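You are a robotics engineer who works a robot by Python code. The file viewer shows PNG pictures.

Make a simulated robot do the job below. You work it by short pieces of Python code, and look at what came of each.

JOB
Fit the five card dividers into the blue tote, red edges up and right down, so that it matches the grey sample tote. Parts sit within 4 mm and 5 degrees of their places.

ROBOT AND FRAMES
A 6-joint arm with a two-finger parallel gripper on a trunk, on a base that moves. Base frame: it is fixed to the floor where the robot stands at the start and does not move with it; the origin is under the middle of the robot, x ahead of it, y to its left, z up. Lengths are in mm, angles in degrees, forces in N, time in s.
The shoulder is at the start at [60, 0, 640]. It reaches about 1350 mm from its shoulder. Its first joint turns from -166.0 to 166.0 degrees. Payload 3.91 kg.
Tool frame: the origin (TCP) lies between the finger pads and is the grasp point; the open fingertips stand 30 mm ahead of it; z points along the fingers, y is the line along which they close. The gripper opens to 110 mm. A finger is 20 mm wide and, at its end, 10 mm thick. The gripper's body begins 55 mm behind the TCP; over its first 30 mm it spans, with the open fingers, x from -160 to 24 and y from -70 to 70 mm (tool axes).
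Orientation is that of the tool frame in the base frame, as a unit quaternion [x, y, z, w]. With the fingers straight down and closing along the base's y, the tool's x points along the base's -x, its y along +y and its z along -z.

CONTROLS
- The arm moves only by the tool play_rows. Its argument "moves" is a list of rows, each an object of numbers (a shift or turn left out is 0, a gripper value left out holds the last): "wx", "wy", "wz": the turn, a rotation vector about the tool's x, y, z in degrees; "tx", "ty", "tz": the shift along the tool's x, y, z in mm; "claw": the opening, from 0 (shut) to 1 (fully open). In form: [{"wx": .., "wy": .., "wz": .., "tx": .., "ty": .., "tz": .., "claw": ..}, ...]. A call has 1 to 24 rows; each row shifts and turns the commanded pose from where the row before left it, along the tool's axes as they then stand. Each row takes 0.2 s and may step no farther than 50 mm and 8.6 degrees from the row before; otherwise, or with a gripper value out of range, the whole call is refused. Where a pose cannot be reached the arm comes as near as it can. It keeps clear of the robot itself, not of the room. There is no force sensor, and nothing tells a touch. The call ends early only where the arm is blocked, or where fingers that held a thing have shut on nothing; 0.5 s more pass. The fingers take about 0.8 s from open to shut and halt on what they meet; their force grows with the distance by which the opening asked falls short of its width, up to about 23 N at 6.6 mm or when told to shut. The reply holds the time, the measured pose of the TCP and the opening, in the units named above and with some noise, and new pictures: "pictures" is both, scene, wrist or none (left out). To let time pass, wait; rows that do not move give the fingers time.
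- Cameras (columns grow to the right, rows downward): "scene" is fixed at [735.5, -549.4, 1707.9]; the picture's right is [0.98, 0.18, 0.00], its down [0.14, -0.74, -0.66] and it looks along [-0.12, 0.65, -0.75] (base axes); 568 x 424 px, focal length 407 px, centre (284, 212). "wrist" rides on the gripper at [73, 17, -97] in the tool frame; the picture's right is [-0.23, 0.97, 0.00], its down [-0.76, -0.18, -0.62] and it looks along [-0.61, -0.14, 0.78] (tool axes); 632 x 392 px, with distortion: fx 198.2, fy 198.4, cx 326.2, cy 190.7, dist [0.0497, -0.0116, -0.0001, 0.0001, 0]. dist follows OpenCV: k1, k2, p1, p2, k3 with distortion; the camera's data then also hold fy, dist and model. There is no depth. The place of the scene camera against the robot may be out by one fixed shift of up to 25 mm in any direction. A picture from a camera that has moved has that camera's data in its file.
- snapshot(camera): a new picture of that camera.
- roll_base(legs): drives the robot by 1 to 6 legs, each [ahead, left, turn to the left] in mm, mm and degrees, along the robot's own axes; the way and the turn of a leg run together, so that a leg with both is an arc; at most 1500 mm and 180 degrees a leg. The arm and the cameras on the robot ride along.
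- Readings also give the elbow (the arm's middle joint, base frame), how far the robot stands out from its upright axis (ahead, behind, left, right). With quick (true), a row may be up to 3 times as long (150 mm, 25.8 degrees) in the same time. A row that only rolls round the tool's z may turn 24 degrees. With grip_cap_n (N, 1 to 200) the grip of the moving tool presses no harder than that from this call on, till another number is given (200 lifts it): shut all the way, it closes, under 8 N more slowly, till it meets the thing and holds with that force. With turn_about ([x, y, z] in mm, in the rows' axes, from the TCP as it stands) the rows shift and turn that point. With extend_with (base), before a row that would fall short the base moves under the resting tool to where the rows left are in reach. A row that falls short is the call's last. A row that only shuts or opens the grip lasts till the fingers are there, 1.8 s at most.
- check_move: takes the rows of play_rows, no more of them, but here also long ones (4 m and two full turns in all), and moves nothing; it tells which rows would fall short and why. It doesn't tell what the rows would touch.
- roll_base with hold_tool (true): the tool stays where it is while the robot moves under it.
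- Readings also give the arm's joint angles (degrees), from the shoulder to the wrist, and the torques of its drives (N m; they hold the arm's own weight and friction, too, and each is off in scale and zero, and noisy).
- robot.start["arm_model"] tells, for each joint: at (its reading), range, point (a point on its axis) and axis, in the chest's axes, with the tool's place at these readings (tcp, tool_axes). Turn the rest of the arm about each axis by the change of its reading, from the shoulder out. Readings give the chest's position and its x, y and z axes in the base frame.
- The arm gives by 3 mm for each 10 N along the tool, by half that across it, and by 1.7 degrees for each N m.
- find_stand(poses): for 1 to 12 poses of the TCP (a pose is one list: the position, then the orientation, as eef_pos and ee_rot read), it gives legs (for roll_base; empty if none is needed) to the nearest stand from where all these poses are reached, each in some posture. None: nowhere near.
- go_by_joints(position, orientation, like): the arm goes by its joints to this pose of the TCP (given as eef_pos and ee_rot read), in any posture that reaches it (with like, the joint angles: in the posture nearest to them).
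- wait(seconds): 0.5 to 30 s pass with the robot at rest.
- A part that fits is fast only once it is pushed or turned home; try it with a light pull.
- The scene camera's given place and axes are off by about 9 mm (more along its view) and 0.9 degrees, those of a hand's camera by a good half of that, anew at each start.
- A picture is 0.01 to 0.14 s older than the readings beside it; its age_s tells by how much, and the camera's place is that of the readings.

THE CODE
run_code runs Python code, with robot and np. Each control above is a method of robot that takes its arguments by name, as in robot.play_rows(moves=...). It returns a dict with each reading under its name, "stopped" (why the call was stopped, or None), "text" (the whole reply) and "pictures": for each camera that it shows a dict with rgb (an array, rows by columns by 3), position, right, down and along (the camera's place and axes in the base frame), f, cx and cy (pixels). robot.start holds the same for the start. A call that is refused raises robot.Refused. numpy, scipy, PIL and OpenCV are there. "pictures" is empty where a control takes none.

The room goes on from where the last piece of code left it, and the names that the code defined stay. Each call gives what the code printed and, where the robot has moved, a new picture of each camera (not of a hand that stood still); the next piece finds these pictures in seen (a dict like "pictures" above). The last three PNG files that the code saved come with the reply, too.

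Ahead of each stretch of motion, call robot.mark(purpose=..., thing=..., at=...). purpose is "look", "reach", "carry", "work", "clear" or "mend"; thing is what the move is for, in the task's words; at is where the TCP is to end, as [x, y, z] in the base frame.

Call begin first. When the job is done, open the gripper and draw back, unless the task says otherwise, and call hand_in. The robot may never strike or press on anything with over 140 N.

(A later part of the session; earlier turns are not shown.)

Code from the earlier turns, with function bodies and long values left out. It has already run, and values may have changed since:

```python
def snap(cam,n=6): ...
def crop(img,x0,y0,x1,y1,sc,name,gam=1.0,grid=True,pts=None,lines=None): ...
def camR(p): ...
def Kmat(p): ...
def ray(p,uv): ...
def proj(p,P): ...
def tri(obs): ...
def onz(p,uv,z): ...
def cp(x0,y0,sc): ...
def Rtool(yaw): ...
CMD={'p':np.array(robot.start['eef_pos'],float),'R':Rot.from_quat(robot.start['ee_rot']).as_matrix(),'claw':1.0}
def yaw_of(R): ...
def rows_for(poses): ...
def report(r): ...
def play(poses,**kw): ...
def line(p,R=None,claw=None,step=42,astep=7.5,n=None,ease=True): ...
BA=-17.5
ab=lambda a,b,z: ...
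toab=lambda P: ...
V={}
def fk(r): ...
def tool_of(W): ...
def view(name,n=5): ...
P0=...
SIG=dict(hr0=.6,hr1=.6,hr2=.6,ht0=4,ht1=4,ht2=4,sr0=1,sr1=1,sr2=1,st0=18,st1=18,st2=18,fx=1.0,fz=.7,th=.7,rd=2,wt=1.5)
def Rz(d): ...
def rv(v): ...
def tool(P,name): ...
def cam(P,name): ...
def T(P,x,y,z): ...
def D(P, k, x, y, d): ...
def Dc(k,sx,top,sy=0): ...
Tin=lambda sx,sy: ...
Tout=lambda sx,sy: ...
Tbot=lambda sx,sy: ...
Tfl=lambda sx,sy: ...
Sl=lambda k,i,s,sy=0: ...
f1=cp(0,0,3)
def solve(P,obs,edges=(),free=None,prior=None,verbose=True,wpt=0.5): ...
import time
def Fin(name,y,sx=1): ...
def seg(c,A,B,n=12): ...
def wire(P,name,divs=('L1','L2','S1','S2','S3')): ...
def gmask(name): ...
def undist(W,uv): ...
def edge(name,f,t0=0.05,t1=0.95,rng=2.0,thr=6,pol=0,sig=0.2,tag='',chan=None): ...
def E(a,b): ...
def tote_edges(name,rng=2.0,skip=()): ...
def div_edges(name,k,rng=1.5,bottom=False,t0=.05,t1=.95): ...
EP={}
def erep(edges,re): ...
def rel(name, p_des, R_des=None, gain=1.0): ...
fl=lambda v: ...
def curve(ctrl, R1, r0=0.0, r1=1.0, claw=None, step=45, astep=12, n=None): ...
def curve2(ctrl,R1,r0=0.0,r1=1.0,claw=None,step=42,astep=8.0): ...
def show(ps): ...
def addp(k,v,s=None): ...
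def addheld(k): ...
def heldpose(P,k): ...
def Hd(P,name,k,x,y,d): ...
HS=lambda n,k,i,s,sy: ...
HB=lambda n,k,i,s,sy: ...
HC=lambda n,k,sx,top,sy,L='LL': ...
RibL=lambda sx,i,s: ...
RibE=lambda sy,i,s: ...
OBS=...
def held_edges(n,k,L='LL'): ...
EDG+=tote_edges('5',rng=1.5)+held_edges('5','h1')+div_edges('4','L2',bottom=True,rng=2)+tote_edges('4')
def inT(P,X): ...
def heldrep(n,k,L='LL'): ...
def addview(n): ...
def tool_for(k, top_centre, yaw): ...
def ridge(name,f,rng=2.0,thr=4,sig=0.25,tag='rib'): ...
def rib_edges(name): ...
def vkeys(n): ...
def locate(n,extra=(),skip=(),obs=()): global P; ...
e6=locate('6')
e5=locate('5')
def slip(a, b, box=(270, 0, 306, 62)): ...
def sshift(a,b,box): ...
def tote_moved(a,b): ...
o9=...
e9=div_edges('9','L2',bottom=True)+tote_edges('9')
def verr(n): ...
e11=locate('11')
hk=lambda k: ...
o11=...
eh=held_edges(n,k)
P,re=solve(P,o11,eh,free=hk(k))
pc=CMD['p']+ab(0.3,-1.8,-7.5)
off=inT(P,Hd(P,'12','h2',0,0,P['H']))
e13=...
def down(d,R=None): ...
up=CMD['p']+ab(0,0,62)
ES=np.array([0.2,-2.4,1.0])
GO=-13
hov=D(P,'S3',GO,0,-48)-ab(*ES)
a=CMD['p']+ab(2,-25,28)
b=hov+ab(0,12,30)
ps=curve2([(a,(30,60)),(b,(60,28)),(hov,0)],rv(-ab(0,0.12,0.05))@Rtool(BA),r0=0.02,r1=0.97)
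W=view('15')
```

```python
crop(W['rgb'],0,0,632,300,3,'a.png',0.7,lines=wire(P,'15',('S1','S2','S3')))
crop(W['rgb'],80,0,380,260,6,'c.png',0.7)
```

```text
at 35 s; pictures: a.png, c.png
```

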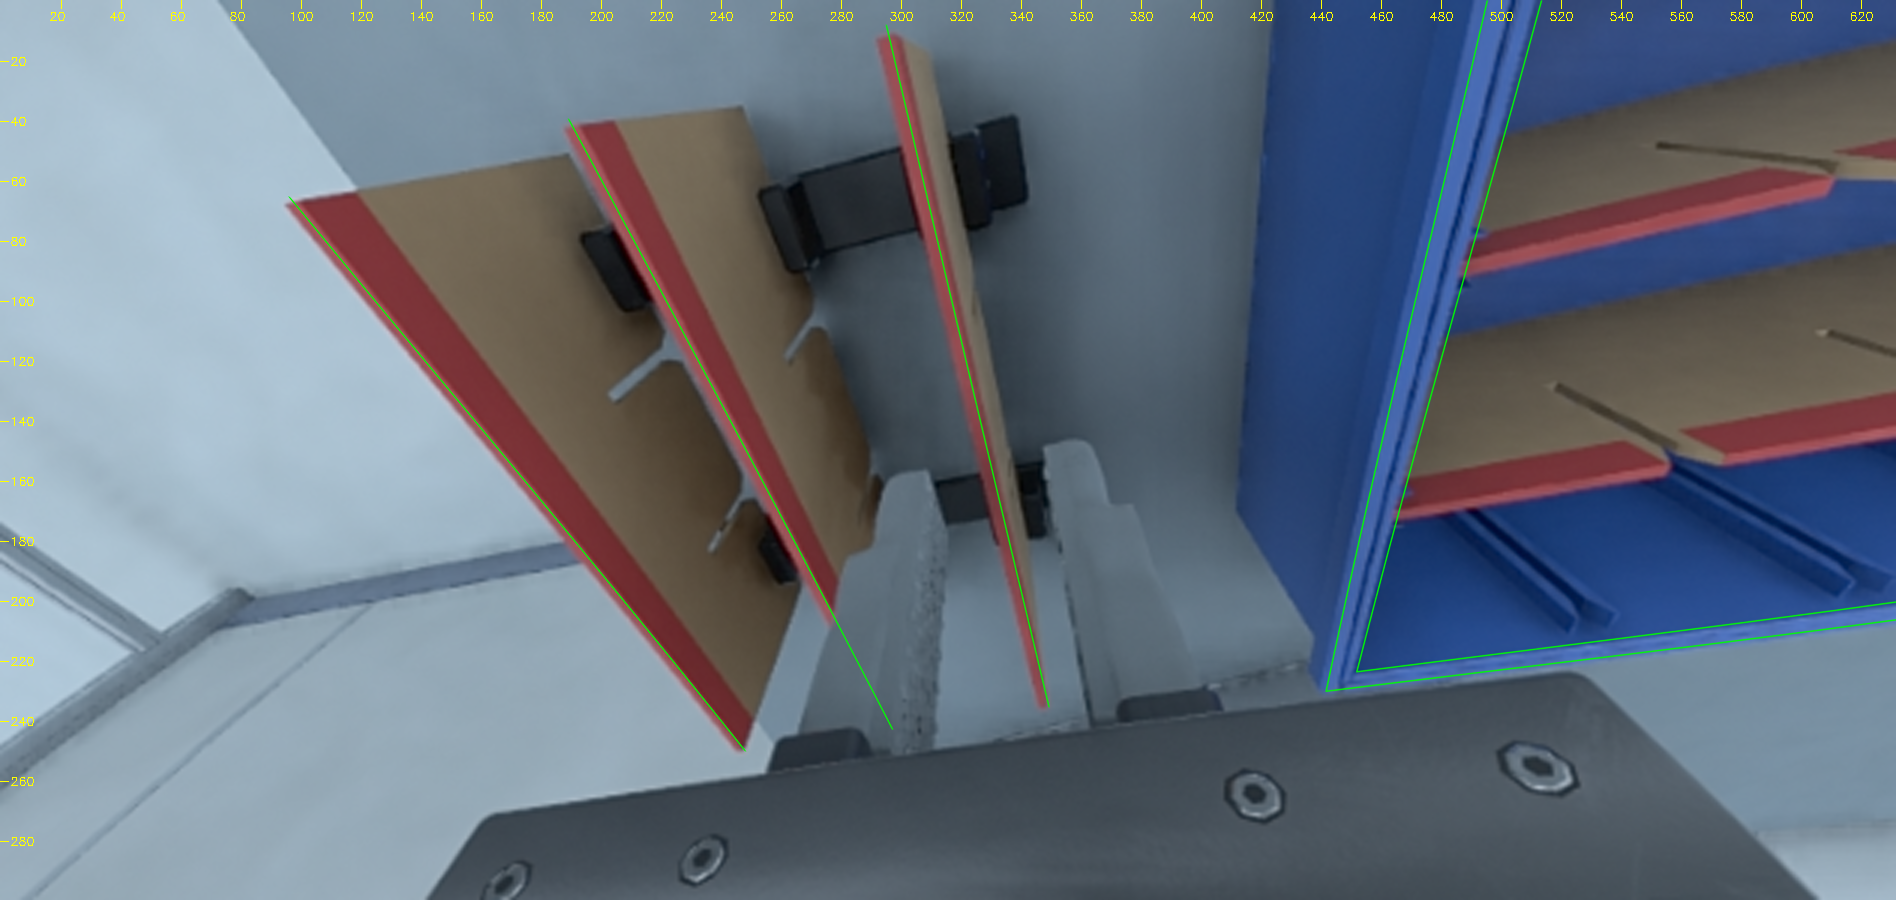

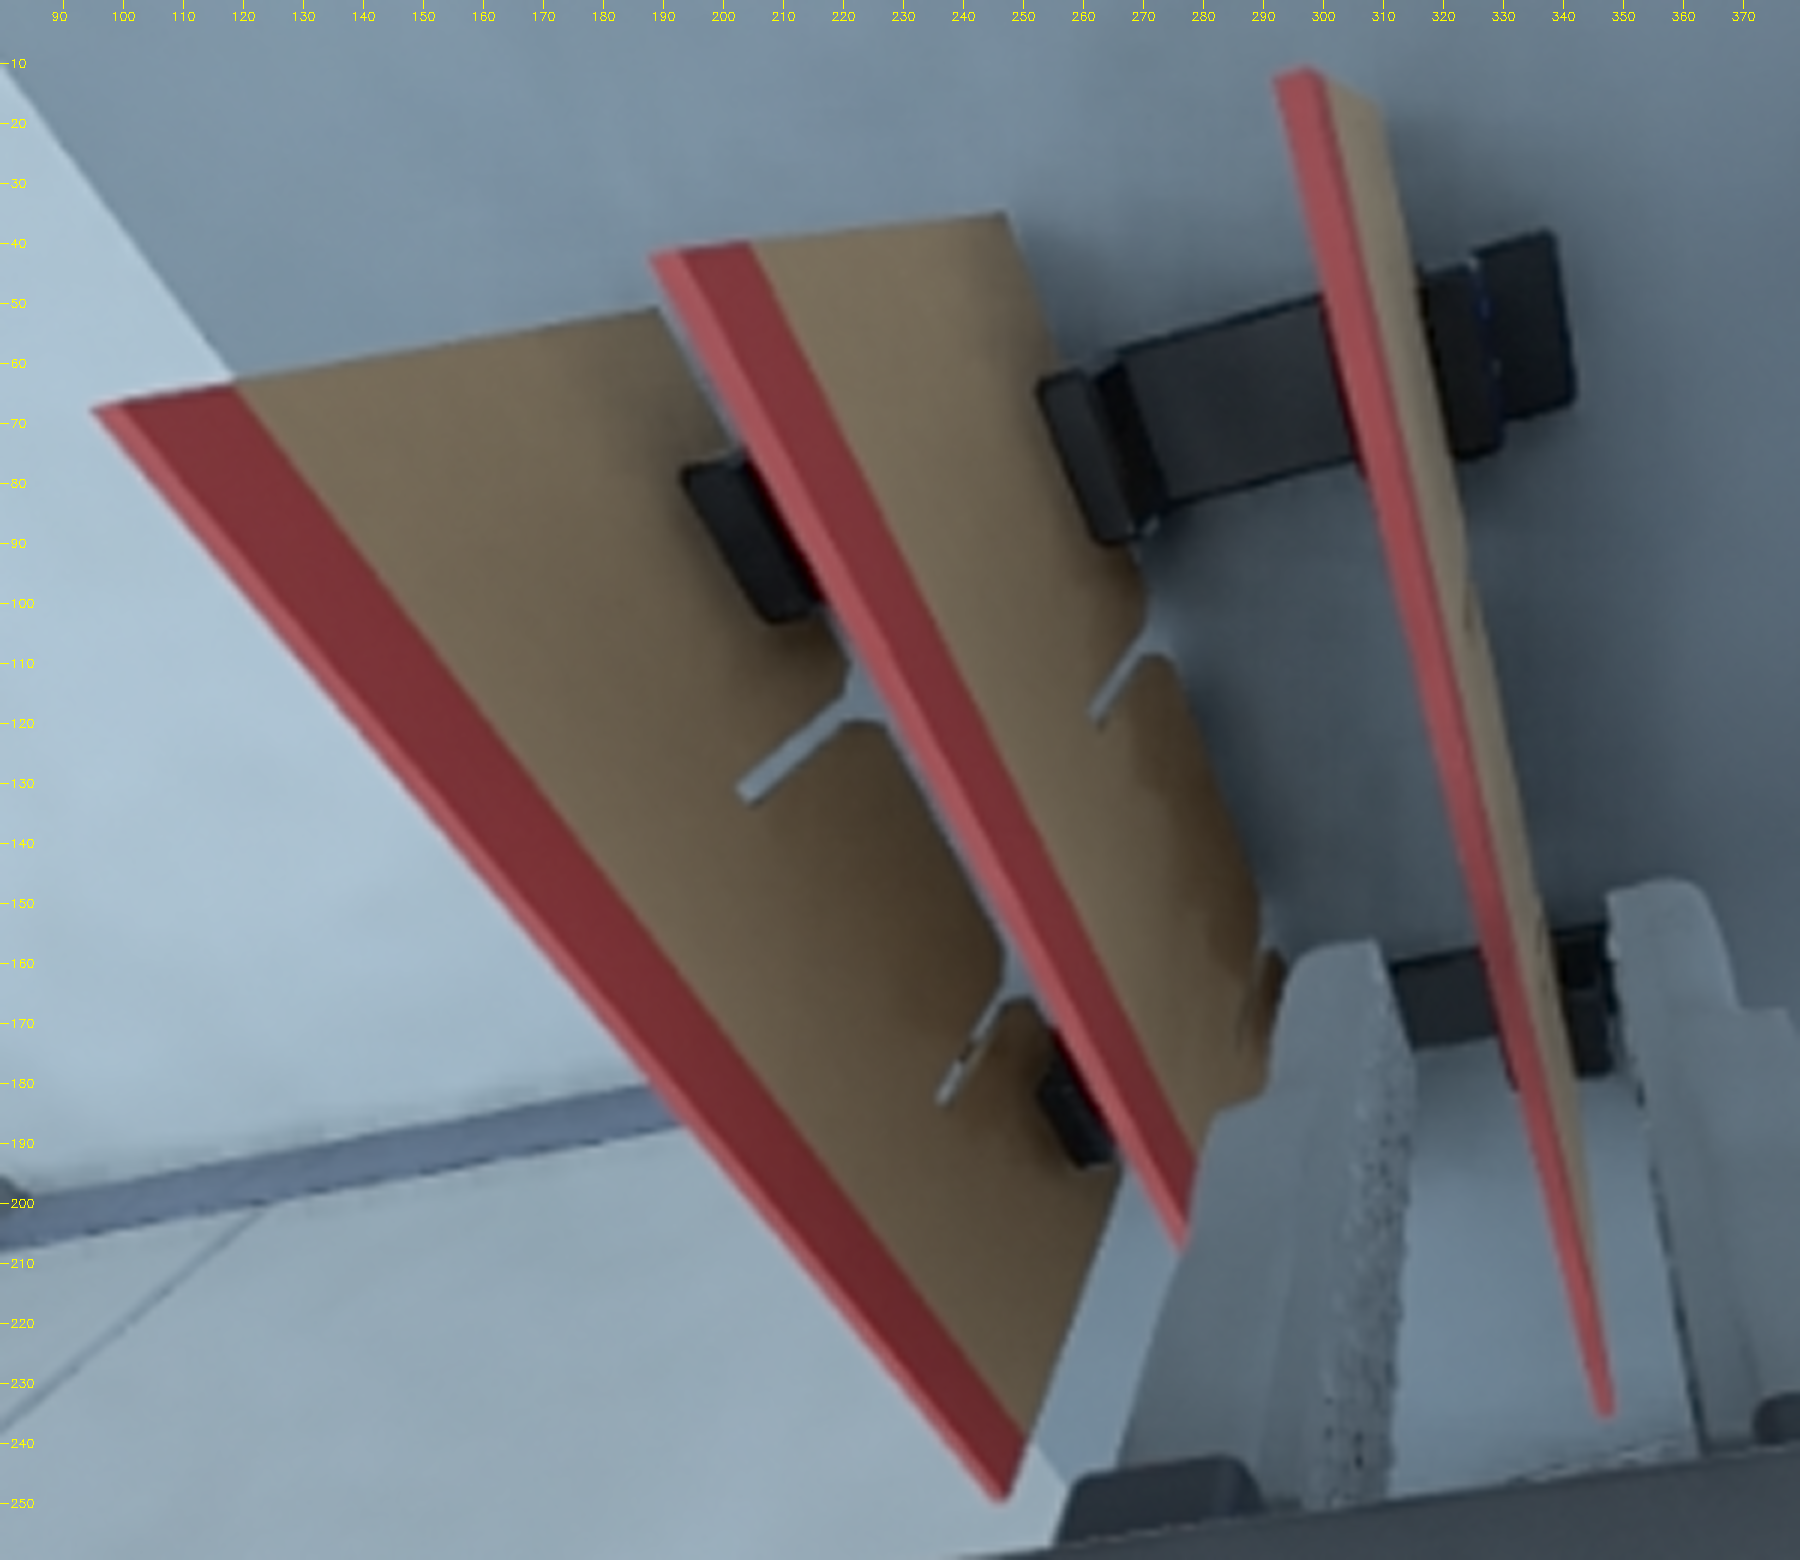

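```python
C=cp(80,0,6);n='15'
o15=[(n,Dc('S1',-1,1,-1),C(89,409)),(n,Dc('S1',-1,1,1),C(118,403)),(n,Dc('S1',1,1,-1),C(996,1504)),(n,Dc('S1',-1,0,1),C(656,308)),
(n,Dc('S2',-1,1,-1),C(646,256)),(n,Dc('S2',-1,1,1),C(678,247)),(n,Dc('S2',-1,0,1),C(1004,211)),
(n,Dc('S3',-1,1,-1),C(1271,76)),(n,Dc('S3',-1,1,1),C(1309,66)),(n,Dc('S3',-1,0,1),C(1381,108)),(n,Dc('S3',1,1,0),C(1607,1417)),
(n,Fin(n,-12.85),C(1375,939)),(n,Fin(n,12.85),C(1605,890)),(n,Tbot(1,-1),f1(1236,512))]
P,_=solve(P,o15,free=vkeys(n),verbose=False)
def end_edge(n,k,sy): return edge(n,E(Dc(k,-1,1,sy),Dc(k,-1,0,sy)),t0=.2,t1=.9,tag=k+'end',rng=2)
EP[n]=[]
e15=tote_edges(n,rng=2.5)
for k in('S1','S2','S3'): e15+=div_edges(n,k,rng=2.5,bottom=k=='S3')
e15+=end_edge(n,'S1',1)+end_edge(n,'S2',1)
OBS+=o9+o11+o15
EDG=[e for e in EDG if not(e[0]=='5' and e[1].tag[0]!='h')]+e5+e6+e9+e11+eh+e13+e15
t=time.time();P,re=solve(P,OBS,EDG);erep(EDG[-len(e15):],re[-len(e15):]);print(time.time()-t);verr('15')
```

```text
hr0=-0.59(0.06)  hr1=0.49(0.07)  hr2=-0.46(0.08)  ht0=-0.17(0.27)  ht1=-4.35(0.20)  ht2=6.92(0.67)  sr0=0.17(0.13)  sr1=-0.64(0.14)  sr2=0.44(0.11)  st0=2.99(2.75)  st1=6.94(1.98)  st2=1.85(2.42)  Ta=617.16(0.47)  Tb=326.13(0.47)  Ty=0.06(0.09)  hw=94.91(0.20)  hl=144.69(0.29)  ro=8.37(0.06)  wt=2.62(0.23)  zr=956.20(0.81)  zt=849.53(0.92)  zf=853.92(1.07)  LL=287.02(0.74)  LS=187.07(0.52)  H=99.25(0.45)  zd=954.54(0.81)  th=3.17(0.06)  L1a=647.46(0.53)  L1b=605.84(0.45)  L1y=-0.02(0.11)  L1l=-0.07(0.11)  L2a=647.28(0.58)  L2b=675.86(0.51)  L2y=-0.03(0.10)  L2l=-0.10(0.08)  S1a=617.93(0.89)  S1b=-42.85(1.01)  S1y=0.04(0.16)  S1l=-0.00(0.28)  S2a=617.83(0.81)  S2b=16.79(0.89)  S2y=0.01(0.18)  S2l=0.05(0.24)  S3a=617.80(0.74)  S3b=76.87(0.78)  S3y=0.05(0.14)  S3l=-0.01(0.13)  fx=9.83(0.17)  fz=29.82(0.62)  mw=11.92(0.09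)  rs=31.84(0.24)  rl=71.77(0.17)  zrib=950.80(0.83)  rd=7.69(0.36)  v0r0=0.02(0.08)  v0t0=0.16(0.81)  v0r1=-0.06(0.10)  v0t1=0.16(0.74)  v0r2=-0.01(0.08)  v0t2=0.24(0.75)  v1r0=-0.12(0.09)  v1t0=0.20(0.69)  v1r1=0.06(0.10)  v1t1=0.78(0.63)  v1r2=-0.06(0.07)  v1t2=-0.64(0.69)  v2r0=0.06(0.07)  v2t0=-0.22(0.52)  v2r1=0.09(0.09)  v2t1=0.02(0.45)  v2r2=0.12(0.06)  v2t2=-0.36(0.48)  v3r0=0.07(0.07)  v3t0=-0.29(0.48)  v3r1=0.23(0.13)  v3t1=-0.26(0.45)  v3r2=0.06(0.06)  v3t2=-0.26(0.43)  v4r0=0.11(0.07)  v4t0=-0.12(0.47)  v4r1=-0.03(0.10)  v4t1=0.28(0.45)  v4r2=0.11(0.08)  v4t2=-0.57(0.45)  v5r0=-0.08(0.12)  v5t0=0.06(0.51)  v5r1=-0.06(0.08)  v5t1=-0.31(0.55)  v5r2=-0.04(0.06)  v5t2=1.73(0.44)  mt=5.36(0.04)  sw=4.23(0.20)  sd=49.46(1.61)  h1x=1.90(0.27)  h1y=-0.11(0.15)  h1z=-7.52(0.85)  h1r0=0.11(0.09)  h1r1=-0.13(0.17)  h1r2=-0.03(0.13)  v6r0=-0.06(0.12)  v6t0=0.42(0.52)  v6r1=0.05(0.08)  v6t1=0.30(0.55)  v6r2=-0.02(0.07)  v6t2=0.21(0.43)  rl2=71.75(0.17)  v7r0=0.00(0.15)  v7t0=-0.00(1.20)  v7r1=0.00(0.15)  v7t1=-0.00(1.20)  v7r2=-0.00(0.15)  v7t2=0.00(1.20)  v8r0=-0.00(0.15)  v8t0=-0.00(1.20)  v8r1=-0.00(0.15)  v8t1=-0.00(1.20)  v8r2=0.00(0.15)  v8t2=0.00(1.20)  v9r0=0.04(0.08)  v9t0=-1.41(0.57)  v9r1=-0.56(0.15)  v9t1=-0.47(0.52)  v9r2=-0.06(0.07)  v9t2=-0.85(0.52)  v10r0=-0.00(0.15)  v10t0=-0.00(1.20)  v10r1=0.00(0.15)  v10t1=0.00(1.20)  v10r2=0.00(0.15)  v10t2=-0.00(1.20)  h2x=0.22(0.27)  h2y=-0.08(0.15)  h2z=-6.20(0.72)  h2r0=0.07(0.09)  h2r1=0.05(0.17)  h2r2=0.10(0.13)  v11r0=-0.06(0.11)  v11t0=1.19(0.50)  v11r1=-0.03(0.09)  v11t1=-0.71(0.54)  v11r2=-0.02(0.06)  v11t2=-0.03(0.43)  v12r0=0.00(0.15)  v12t0=0.00(1.20)  v12r1=0.00(0.15)  v12t1=0.00(1.20)  v12r2=0.00(0.15)  v12t2=0.00(1.20)  v13r0=0.04(0.10)  v13t0=0.80(0.48)  v13r1=-0.08(0.08)  v13t1=-1.62(0.54)  v13r2=0.04(0.06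)  v13t2=0.76(0.42)  v14r0=0.00(0.15)  v14t0=-0.00(1.20)  v14r1=0.00(0.15)  v14t1=0.00(1.20)  v14r2=-0.00(0.15)  v14t2=0.00(1.20)  v15r0=-0.01(0.09)  v15t0=-0.79(0.72)  v15r1=0.11(0.09)  v15t1=1.38(0.78)  v15r2=-0.11(0.09)  v15t2=0.30(0.48)
rms 0.36685732235260304 [(62, '1', [-0.9, -0.8]), (73, '2', [0.3, 1.3]), (93, '3', [-0.1, 1.1]), (109, '5', [-1.9, -0.2]), (137, 'S5', [-0.4, -1.2])]
[('15', 'farin', 25, -0.06), ('15', 'farout', 13, 0.05), ('15', 'rightbot', 44, -0.04), ('15', 'S1top', 48, 0.04), ('15', 'S2top', 15, 0.09), ('15', 'S3top', 47, 0.04), ('15', 'S3bot', 47, 0.04), ('15', 'S1end', 50, -0.08), ('15', 'S2end', 50, -0.01)]
31.407880544662476
15 true [ 605.43   78.99 1003.7 ] err [ 0.8  -0.35  2.15] rot [0.07 0.14 0.26] yaw -17.29 z axis [ -0.02   0.07 -57.3 ]
at 35 s; pictures: none, as the robot has not moved
```

```python
EN=np.array([0.4,-1.8,1.3]);WN=np.array([0.03,0.15,0.05]);GO=-14
def grasp(n,k):
    e,w=verr(n); pg=D(P,k,GO,0,7)
    pc=pg-ab(*(0.5*e+0.5*EN)); Rc=rv(-ab(*(0.5*w+0.5*WN)))@Rtool(BA+P[k+'y'])
    print(toab(pc-CMD['p']))
    return play(line(pc,Rc,n=3)+[(pc,Rc,0.0)])
r=grasp('15','S3')
W=view('16'); addview('16')
crop(W['rgb'],260,0,350,200,7,'a.png',0.6)
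```

```text
15 true [ 605.43   78.99 1003.7 ] err [ 0.8  -0.35  2.15] rot [0.07 0.14 0.26] yaw -17.29 z axis [ -0.02   0.07 -57.3 ]
[ -1.43  -1.41 -55.74]
t 36.6 stop None pos [598.8, -107.5, 946.3] d [ 0.08 -0.43  0.49] drot [0.22 0.22 0.36] yaw -17.25 grip 2.3
   J [11.4, -4.2, 0.0, 107.5, 0.1, 76.6, 5.9] T [-2.47, -27.13, -0.32, -24.97, -0.82, -0.13, 0.26]
view 16 tool [ 598.5  -110.21  946.67] ab [603.95  74.86 946.67] err ab [ 0.74 -3.07  0.86] rot err ab [0.01 0.34 0.29] yaw -17.31
at 37 s; pictures: scene, wrist, a.png
```

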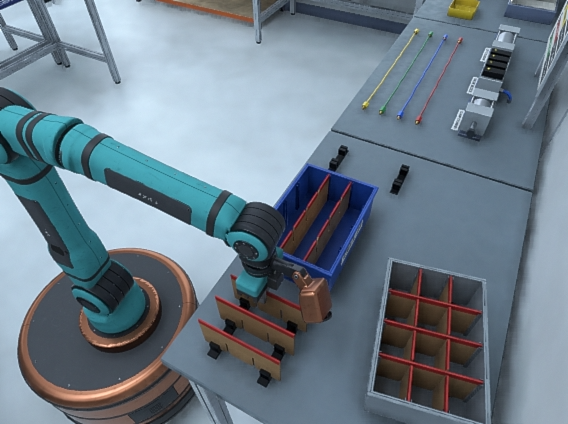

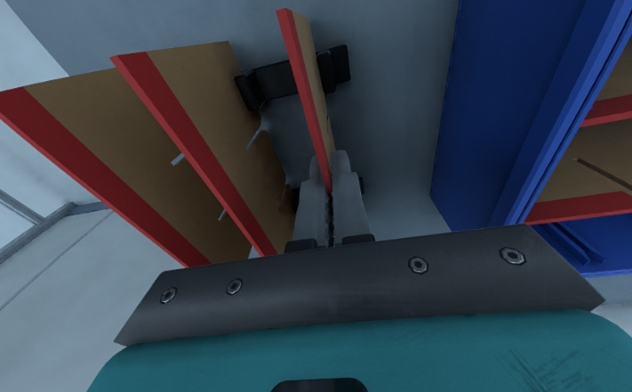

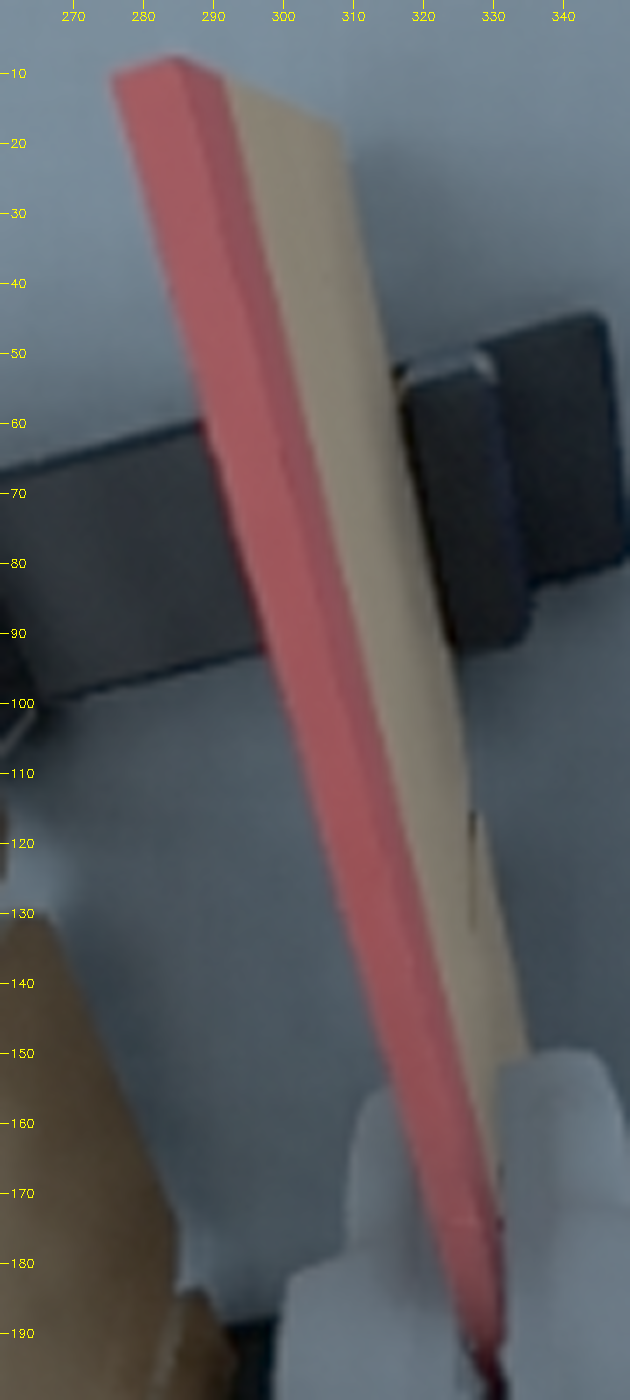

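```python
def carry_short(k,i,name,thing,E_):
    addheld(k)
    for Q in(P,P0): Q[k+'x']=-13.8;Q[k+'z']=-7.6
    SIG[k+'z']=1
    pd_,Rd=tool_for(k,T(P,0,i*P['rl'],P['zr']+10+P['H']),BA+P['Ty'])
    hov=pd_-ab(*E_);Rc=rv(-ab(0.05,0.17,0.12))@Rd
    up=CMD['p'].copy();up[2]=1083; ov=hov.copy();ov[2]=1083
    ps=curve2([(up,(75,70)),(ov,(55,22)),(hov,0)],Rc)
    show(ps)
    robot.mark(purpose='carry',thing=thing,at=fl(T(P,-14,i*P['rl'],946)))
    r=play(ps)
    W=view(name); addview(name)
    crop(W['rgb'],260,0,350,130,9,'a.png',0.6)
    crop(W['rgb'],0,0,632,300,3,'b.png',0.7,lines=wire(P,name,()))
carry_short('h3',1,'17','first short card divider',np.array([0.1,-2.0,1.3]))
e17=locate('17');verr('17')
```

```text
[603.21  77.93 961.71] -17.6 | [603.21  77.93 993.31] -17.6 | [ 603.2    80.18 1032.43] -17.6 | [ 603.2    97.49 1066.3 ] -17.6 | [ 603.2   132.61 1081.96] -17.6 | [ 603.2   172.39 1083.  ] -17.6 | [ 603.2   210.76 1083.  ] -17.6 | [ 603.2   250.57 1083.  ] -17.6 | [ 603.19  289.62 1083.  ] -17.6 | [ 603.19  328.18 1083.  ] -17.6 | [ 603.19  367.24 1081.83] -17.6 | [ 603.19  396.07 1071.04] -17.6 | [ 603.19  399.89 1056.55] -17.6 | 13
t 40.1 stop None pos [693.1, 200.7, 1058.2] d [-2.42  0.7   1.65] drot [0.23 0.24 0.31] yaw -17.25 grip 2.3
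   J [-17.5, 6.5, 0.0, 83.9, 0.0, 89.5, 34.8] T [-2.66, -41.51, -0.34, -25.84, -0.92, 0.0, 0.31]
view 17 tool [ 693.53  199.39 1058.93] ab [ 601.47  398.71 1058.93] err ab [-1.71 -1.19  2.37] rot err ab [0.01 0.24 0.14] yaw -17.43
v17r0=-0.05(0.06)  v17r1=-0.02(0.07)  v17r2=-0.12(0.03)  v17t0=1.01(0.20)  v17t1=-0.87(0.15)  v17t2=-0.71(0.15)
[('17', 'nearout', 11, -0.06), ('17', 'farin', 28, -0.19), ('17', 'farout', 25, -0.07), ('17', 'rightin', 50, 0.07), ('17', 'rightout', 38, -0.06), ('17', 'leftin', 49, -0.02), ('17', 'leftout', 46, -0.02), ('17', 'rL-1-1-1', 1, -0.07), ('17', 'rL-10-1', 1, -0.05), ('17', 'rE-1-1-1', 1, 0.07), ('17', 'rE-11-1', 1, 0.18), ('17', 'rL-1-11', 1, 0.01), ('17', 'rL-101', 1, 0.05), ('17', 'rL-111', 1, 0.08), ('17', 'rE-1-11', 1, 0.03), ('17', 'rE-111', 1, 0.51), ('17', 'rE1-1-1', 1, 0.15), ('17', 'rE11-1', 1, -0.17), ('17', 'rL1-11', 1, -0.28), ('17', 'rE1-11', 1, -0.08), ('17', 'rE111', 1, -0.46)]
17 true [ 602.7   398.18 1058.22] err [-0.49 -1.71  1.67] rot [0.05 0.22 0.26] yaw -17.30 z axis [ -0.05   0.   -57.3 ]
at 40 s; pictures: scene, wrist, a.png, b.png
```

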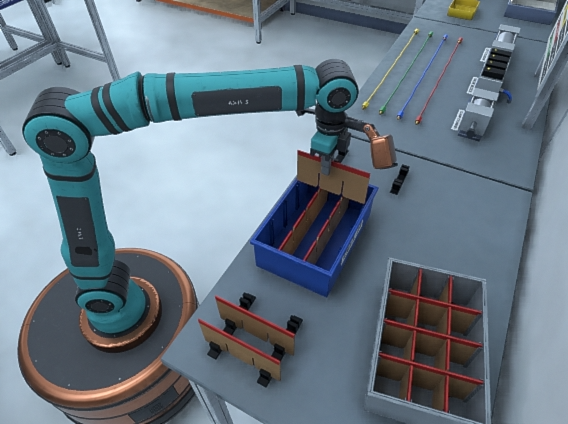

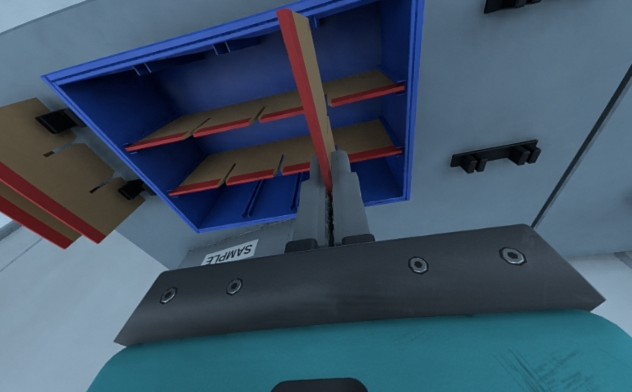

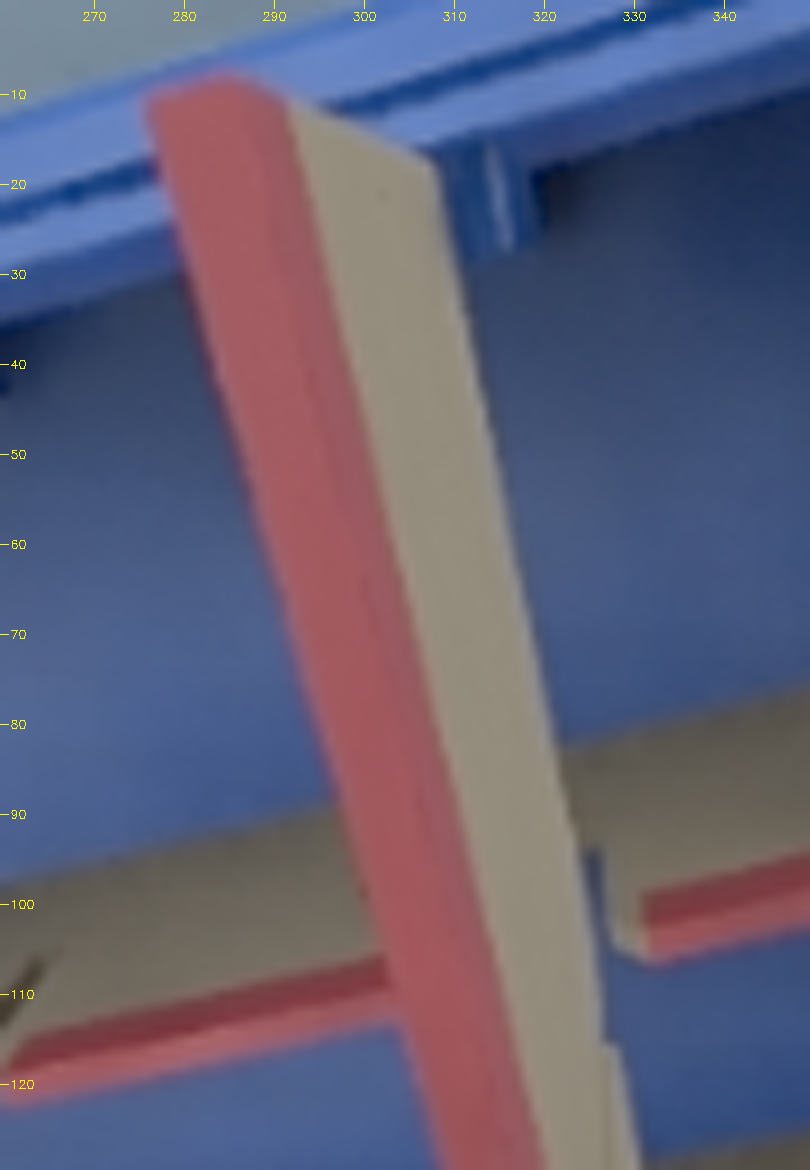

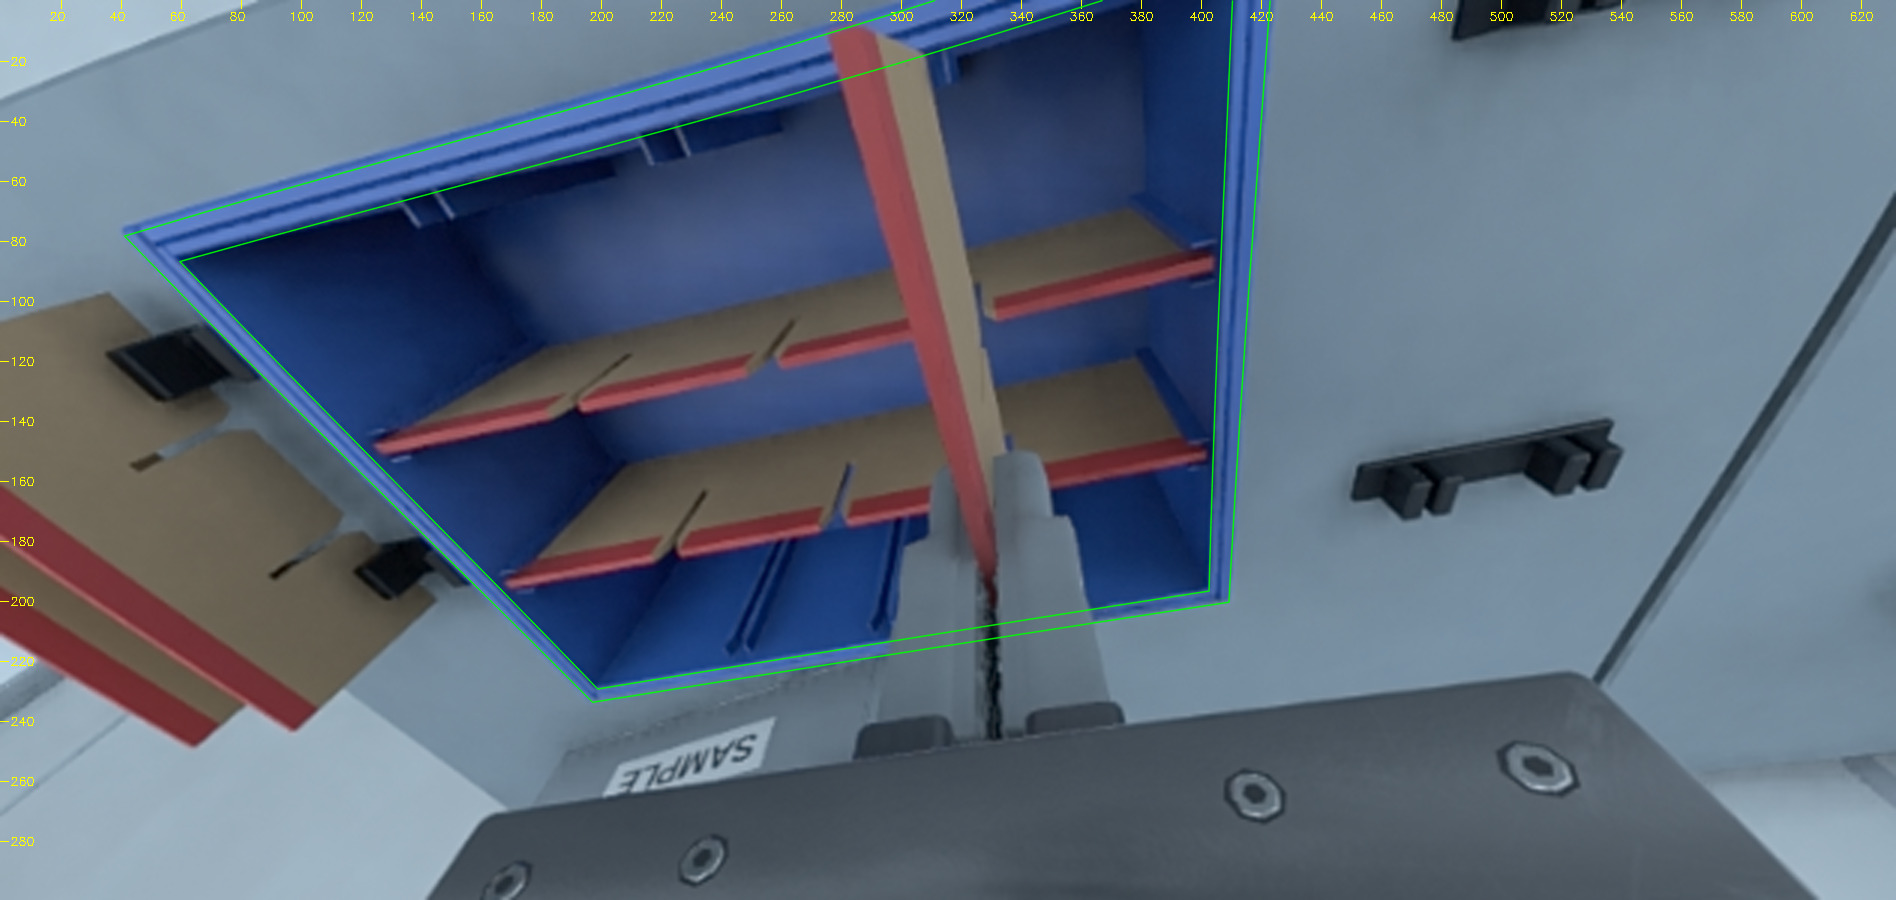

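```python
def held_short(n,k,pts=None):
    global P
    o=[]
    if pts: o=[(n,HC(n,k,-1,1,-1,'LS'),pts[0]),(n,HC(n,k,-1,1,1,'LS'),pts[1]),(n,HC(n,k,-1,0,1,'LS'),pts[2])]; P,_=solve(P,o,free=hk(k),verbose=False)
    e=edge(n,E(HC(n,k,-1,1,-1,'LS'),HC(n,k,1,1,-1,'LS')),t0=.01,t1=.3,rng=2.5,tag='htop',chan=(1,-1,0))+edge(n,E(HC(n,k,-1,0,1,'LS'),HC(n,k,1,0,1,'LS')),t0=.01,t1=.5,rng=2,tag='hbot')
    e+=edge(n,E(HC(n,k,-1,1,1,'LS'),HC(n,k,-1,0,1,'LS')),t0=.05,t1=.8,rng=2.5,tag='hend',chan=(1,0,-1))
    P,re=solve(P,o,e,free=hk(k));erep(e,re)
def locate2(n):
    global P
    for it in range(2):
        EP[n]=[];e=tote_edges(n,rng=2.0 if it==0 else 1.25,skip=('nearout','nearin'))
        if it: e+=rib_edges(n)+edge(n,E(Tin(-1,-1),Tin(-1,1)),rng=1.5,tag='nearin',thr=14)
        P,re=solve(P,[],e,free=vkeys(n),verbose=it==1)
    erep([x for x in e if x[1].tag[0]!='r' or x[1].tag[1]=='i'],[y for x,y in zip(e,re) if x[1].tag[0]!='r' or x[1].tag[1]=='i']); verr(n); return e
A9=cp(260,0,9)
held_short('17','h3',[A9(143,93),A9(226,69),A9(434,158)])
e17=locate2('17');heldrep('17','h3','LS')
```

```text
h3x=-14.27(0.10)  h3y=-0.07(0.16)  h3z=-7.68(0.79)  h3r0=0.05(0.08)  h3r1=-0.08(0.10)  h3r2=-0.02(0.10)
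rms 0.30355186596073647 []
[('17', 'htop', 42, 0.02), ('17', 'hbot', 46, 0.01), ('17', 'hend', 50, 0.04)]
v17r0=-0.05(0.05)  v17r1=-0.03(0.06)  v17r2=-0.09(0.03)  v17t0=0.92(0.17)  v17t1=-0.84(0.15)  v17t2=-0.64(0.14)
[('17', 'farin', 28, -0.21), ('17', 'farout', 25, -0.1), ('17', 'rightin', 50, 0.12), ('17', 'rightout', 36, -0.01), ('17', 'leftin', 49, -0.04), ('17', 'leftout', 45, -0.03), ('17', 'nearin', 39, 0.05)]
17 true [ 602.6   398.18 1058.29] err [-0.59 -1.71  1.74] rot [0.05 0.2  0.23] yaw -17.34 z axis [ -0.03   0.   -57.3 ]
end -1 bottom [-93.66  71.74 966.64] top [ -93.74   71.81 1065.89]
end 1 bottom [ 93.41  72.14 966.79] top [  93.33   72.21 1066.04]
at 40 s; pictures: none, as the robot has not moved
```

```python
r=play(line(CMD['p']+ab(0,-0.1,-30),n=5,ease=False))
W=view('18'); addview('18'); 
held_short('18','h3');e=locate2('18');heldrep('18','h3','LS')
```

```text
t 41.6 stop None pos [696.0, 200.0, 1027.3] d [0.51 0.09 0.75] drot [0.23 0.24 0.31] yaw -17.25 grip 2.3
   J [-17.4, 6.5, 0.0, 87.2, 0.0, 86.2, 34.8] T [-2.42, -42.96, -0.15, -25.45, -0.89, -0.1, 0.3]
view 18 tool [ 695.68  199.36 1028.76] ab [ 603.53  399.33 1028.76] err ab [ 0.34 -0.46  2.2 ] rot err ab [0.02 0.21 0.29] yaw -17.27
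h3x=-14.39(0.14)  h3y=-0.05(0.16)  h3z=-7.68(0.82)  h3r0=0.08(0.08)  h3r1=0.16(0.14)  h3r2=-0.01(0.11)
[('18', 'htop', 42, 0.0), ('18', 'hbot', 45, 0.01), ('18', 'hend', 45, -0.0)]
v18r0=-0.05(0.04)  v18r1=0.02(0.05)  v18r2=0.05(0.03)  v18t0=-0.26(0.11)  v18t1=-1.38(0.11)  v18t2=-0.74(0.12)
[('18', 'farin', 28, -0.2), ('18', 'farout', 26, -0.01), ('18', 'rightin', 50, 0.12), ('18', 'rightout', 34, -0.03), ('18', 'leftin', 46, -0.12), ('18', 'leftout', 46, 0.04), ('18', 'nearin', 37, 0.1)]
18 true [ 603.7   397.93 1028.02] err [ 0.51 -1.86  1.46] rot [0.07 0.23 0.24] yaw -17.32 z axis [ -0.06   0.02 -57.3 ]
end -1 bottom [-92.92  71.48 936.8 ] top [ -92.53   71.58 1036.05]
end 1 bottom [ 94.15  71.92 936.07] top [  94.54   72.02 1035.32]
at 42 s; pictures: scene, wrist
```

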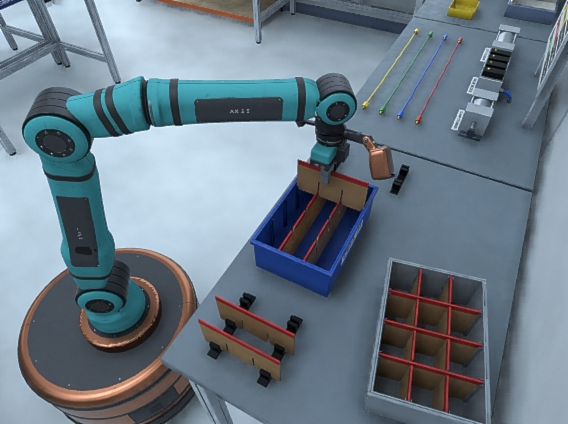

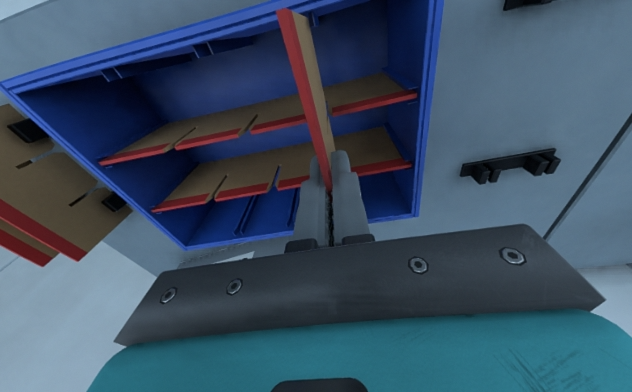

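```python
def down(d,R=None):
    p0=CMD['p'].copy();pc=p0+d;ps=[]
    for f,g in zip([.12,.27,.42,.58,.75,.89,.97,1.],[.6,1,1,1,1,1,1,1]):
        q=p0+g*(pc-p0);q[2]=p0[2]+f*(pc[2]-p0[2]);ps.append((q,CMD['R'] if R is None else R,None))
    return play(ps)
r=down(ab(-0.7,0,-84.7))
W=view('19'); addview('19'); 
held_short('19','h3');e=locate2('19');heldrep('19','h3','LS')
crop(W['rgb'],0,0,632,300,3,'b.png',0.7,lines=wire(P,'19',()))
```

```text
t 43.5 stop None pos [694.1, 198.8, 943.5] d [-0.72 -1.32  1.65] drot [0.23 0.24 0.31] yaw -17.25 grip 2.3
   J [-17.5, 6.8, 0.0, 95.4, 0.0, 77.6, 34.8] T [-1.89, -38.82, -0.14, -23.05, -1.07, -0.28, 0.27]
view 19 tool [693.   198.98 944.46] ab [601.09 398.16 944.46] err ab [-1.4  -1.63  2.6 ] rot err ab [0.11 0.19 0.19] yaw -17.38
h3x=-14.35(0.18)  h3y=-0.04(0.16)  h3z=-7.57(0.84)  h3r0=0.12(0.08)  h3r1=0.43(0.47)  h3r2=0.05(0.14)
[('19', 'htop', 41, 0.0), ('19', 'hbot', 29, 0.03), ('19', 'hend', 9, -0.04)]
v19r0=-0.05(0.03)  v19r1=0.06(0.06)  v19r2=-0.07(0.05)  v19t0=0.74(0.14)  v19t1=-0.68(0.06)  v19t2=0.91(0.06)
[('19', 'rightin', 27, 0.08), ('19', 'rightout', 24, -0.07), ('19', 'leftin', 22, -0.24), ('19', 'leftout', 25, 0.21)]
19 true [601.99 397.73 945.37] err [-0.5  -2.06  3.52] rot [0.17 0.25 0.25] yaw -17.31 z axis [ -0.08   0.12 -57.3 ]
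end -1 bottom [-95.15  71.43 854.51] top [-94.27  71.45 953.76]
end 1 bottom [ 91.91  71.71 852.85] top [ 92.79  71.72 952.09]
at 44 s; pictures: scene, wrist, b.png
```

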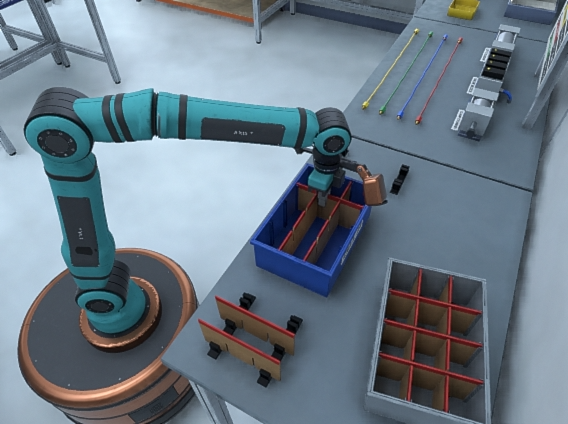

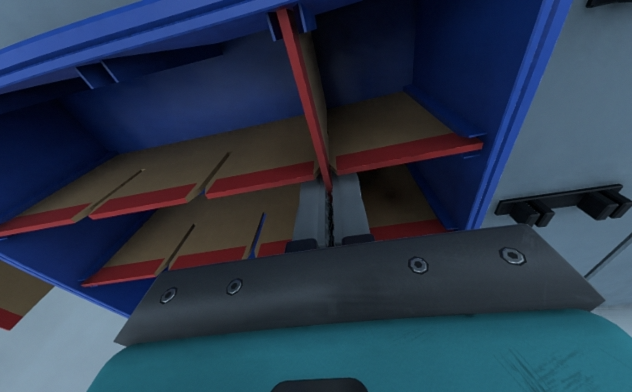

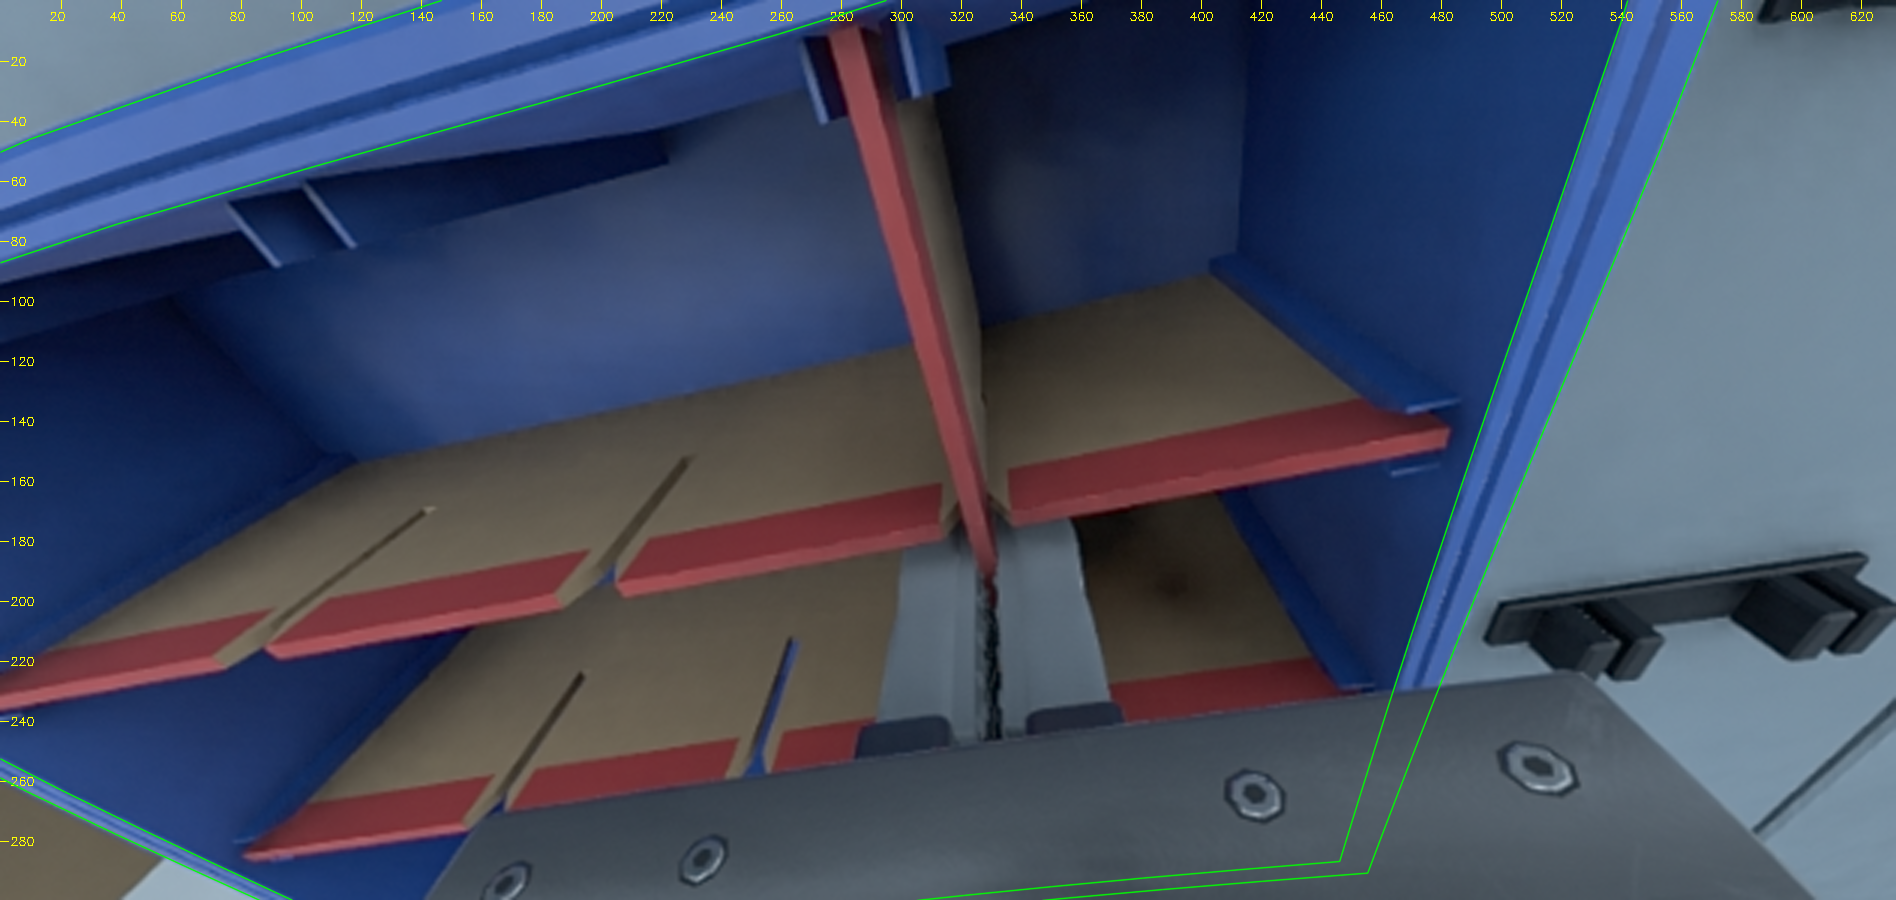

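```python
def next_short(prev,k,name,thing):
    up=CMD['p']+ab(0,0,58)
    robot.mark(purpose='clear',thing=prev,at=fl(up))
    r=play([(CMD['p'].copy(),CMD['R'],26/110)]+line(up,n=2))
    hov=D(P,k,GO,0,-48)-ab(0.5,-1.5,1.5)
    a=CMD['p']+ab(0,-25,24); b=hov+ab(0,14,24)
    ps=curve2([(a,(30,60)),(b,(60,24)),(hov,0)],rv(-ab(0.05,0.17,0.2))@Rtool(BA+P[k+'y'])); show(ps)
    robot.mark(purpose='reach',thing=thing,at=fl(D(P,k,GO,0,7)))
    r=play(ps)
    W=view(name); addview(name)
def locate_short(n,ks):
    global P
    for it,rg in enumerate((4,1.5)):
        EP[n]=[];e=[]
        for k in ks:
            e+=edge(n,E(Dc(k,-1,1,-1),Dc(k,1,1,-1)),rng=rg,tag=k+'top',thr=14,chan=(1,0,-1))+end_edge(n,k,1)
        if it: e+=tote_edges(n,rng=2)+div_edges(n,ks[-1],bottom=True)[1:]
        P,re=solve(P,[],e,free=vkeys(n),verbose=it==1)
    erep(e,re);verr(n)
    c=cam(P,n)
    crop(V[n]['rgb'],160,0,400,260,5,'c.png',0.7,pts=[proj(c,Dc(k,sx,t,sy)(P))[0] for k in ks for sx,t,sy in((-1,1,-1),(-1,1,1),(-1,0,1),(1,1,-1))])
next_short('first short card divider','S2','20','second short card divider')
locate_short('20',('S1','S2'))
```

```text
t 44.8 stop None pos [695.4, 198.2, 1000.2] d [ 0.58 -1.92  0.35] drot [0.23 0.24 0.31] yaw -17.25 grip 26.5
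   J [-17.4, 6.4, 0.0, 90.0, 0.0, 83.4, 34.7] T [-2.42, -41.19, -0.41, -25.7, -0.78, 0.05, 0.29]
[ 602.49  387.99 1009.53] -17.6 | [ 602.54  359.69 1019.99] -17.6 | [ 602.62  321.49 1023.97] -17.6 | [ 602.71  284.07 1024.17] -17.6 | [ 602.81  245.44 1024.3 ] -17.6 | [ 602.9   208.13 1024.43] -17.6 | [ 602.99  169.97 1024.56] -17.6 | [ 603.09  131.39 1024.69] -17.7 | [ 603.18   94.04 1024.82] -17.7 | [ 603.27   55.84 1022.36] -17.7 | [ 603.33   27.7  1012.33] -17.7 | [ 603.33   18.24 1001.04] -17.7 | 12
t 48.4 stop None pos [580.8, -165.8, 1001.4] d [-0.09 -1.77  0.36] drot [-0.01  0.16 -0.15] yaw -17.83 grip 26.5
   J [17.8, -5.0, 0.0, 102.5, 0.1, 82.3, 0.1] T [-2.77, -27.03, -0.09, -25.43, -0.68, -0.14, 0.32]
view 20 tool [ 580.83 -167.39 1002.17] ab [ 604.28   15.01 1002.17] err ab [ 0.95 -3.23  1.14] rot err ab [ 0.05  0.11 -0.08] yaw -17.77
v20r0=-0.15(0.06)  v20r1=0.07(0.09)  v20r2=0.01(0.05)  v20t0=0.23(0.20)  v20t1=0.66(0.15)  v20t2=-0.05(0.21)
[('20', 'S1top', 29, 0.05), ('20', 'S1end', 50, -0.07), ('20', 'S2top', 50, -0.07), ('20', 'S2end', 50, 0.08), ('20', 'farin', 13, -0.06), ('20', 'farout', 13, 0.1), ('20', 'rightbot', 43, 0.07), ('20', 'S2bot', 46, -0.12)]
20 true [ 604.3    15.71 1002.12] err [ 0.97 -2.53  1.09] rot [ 0.2   0.18 -0.1 ] yaw -17.78 z axis [ -0.01   0.15 -57.3 ]
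at 48 s; pictures: scene, wrist, c.png
```

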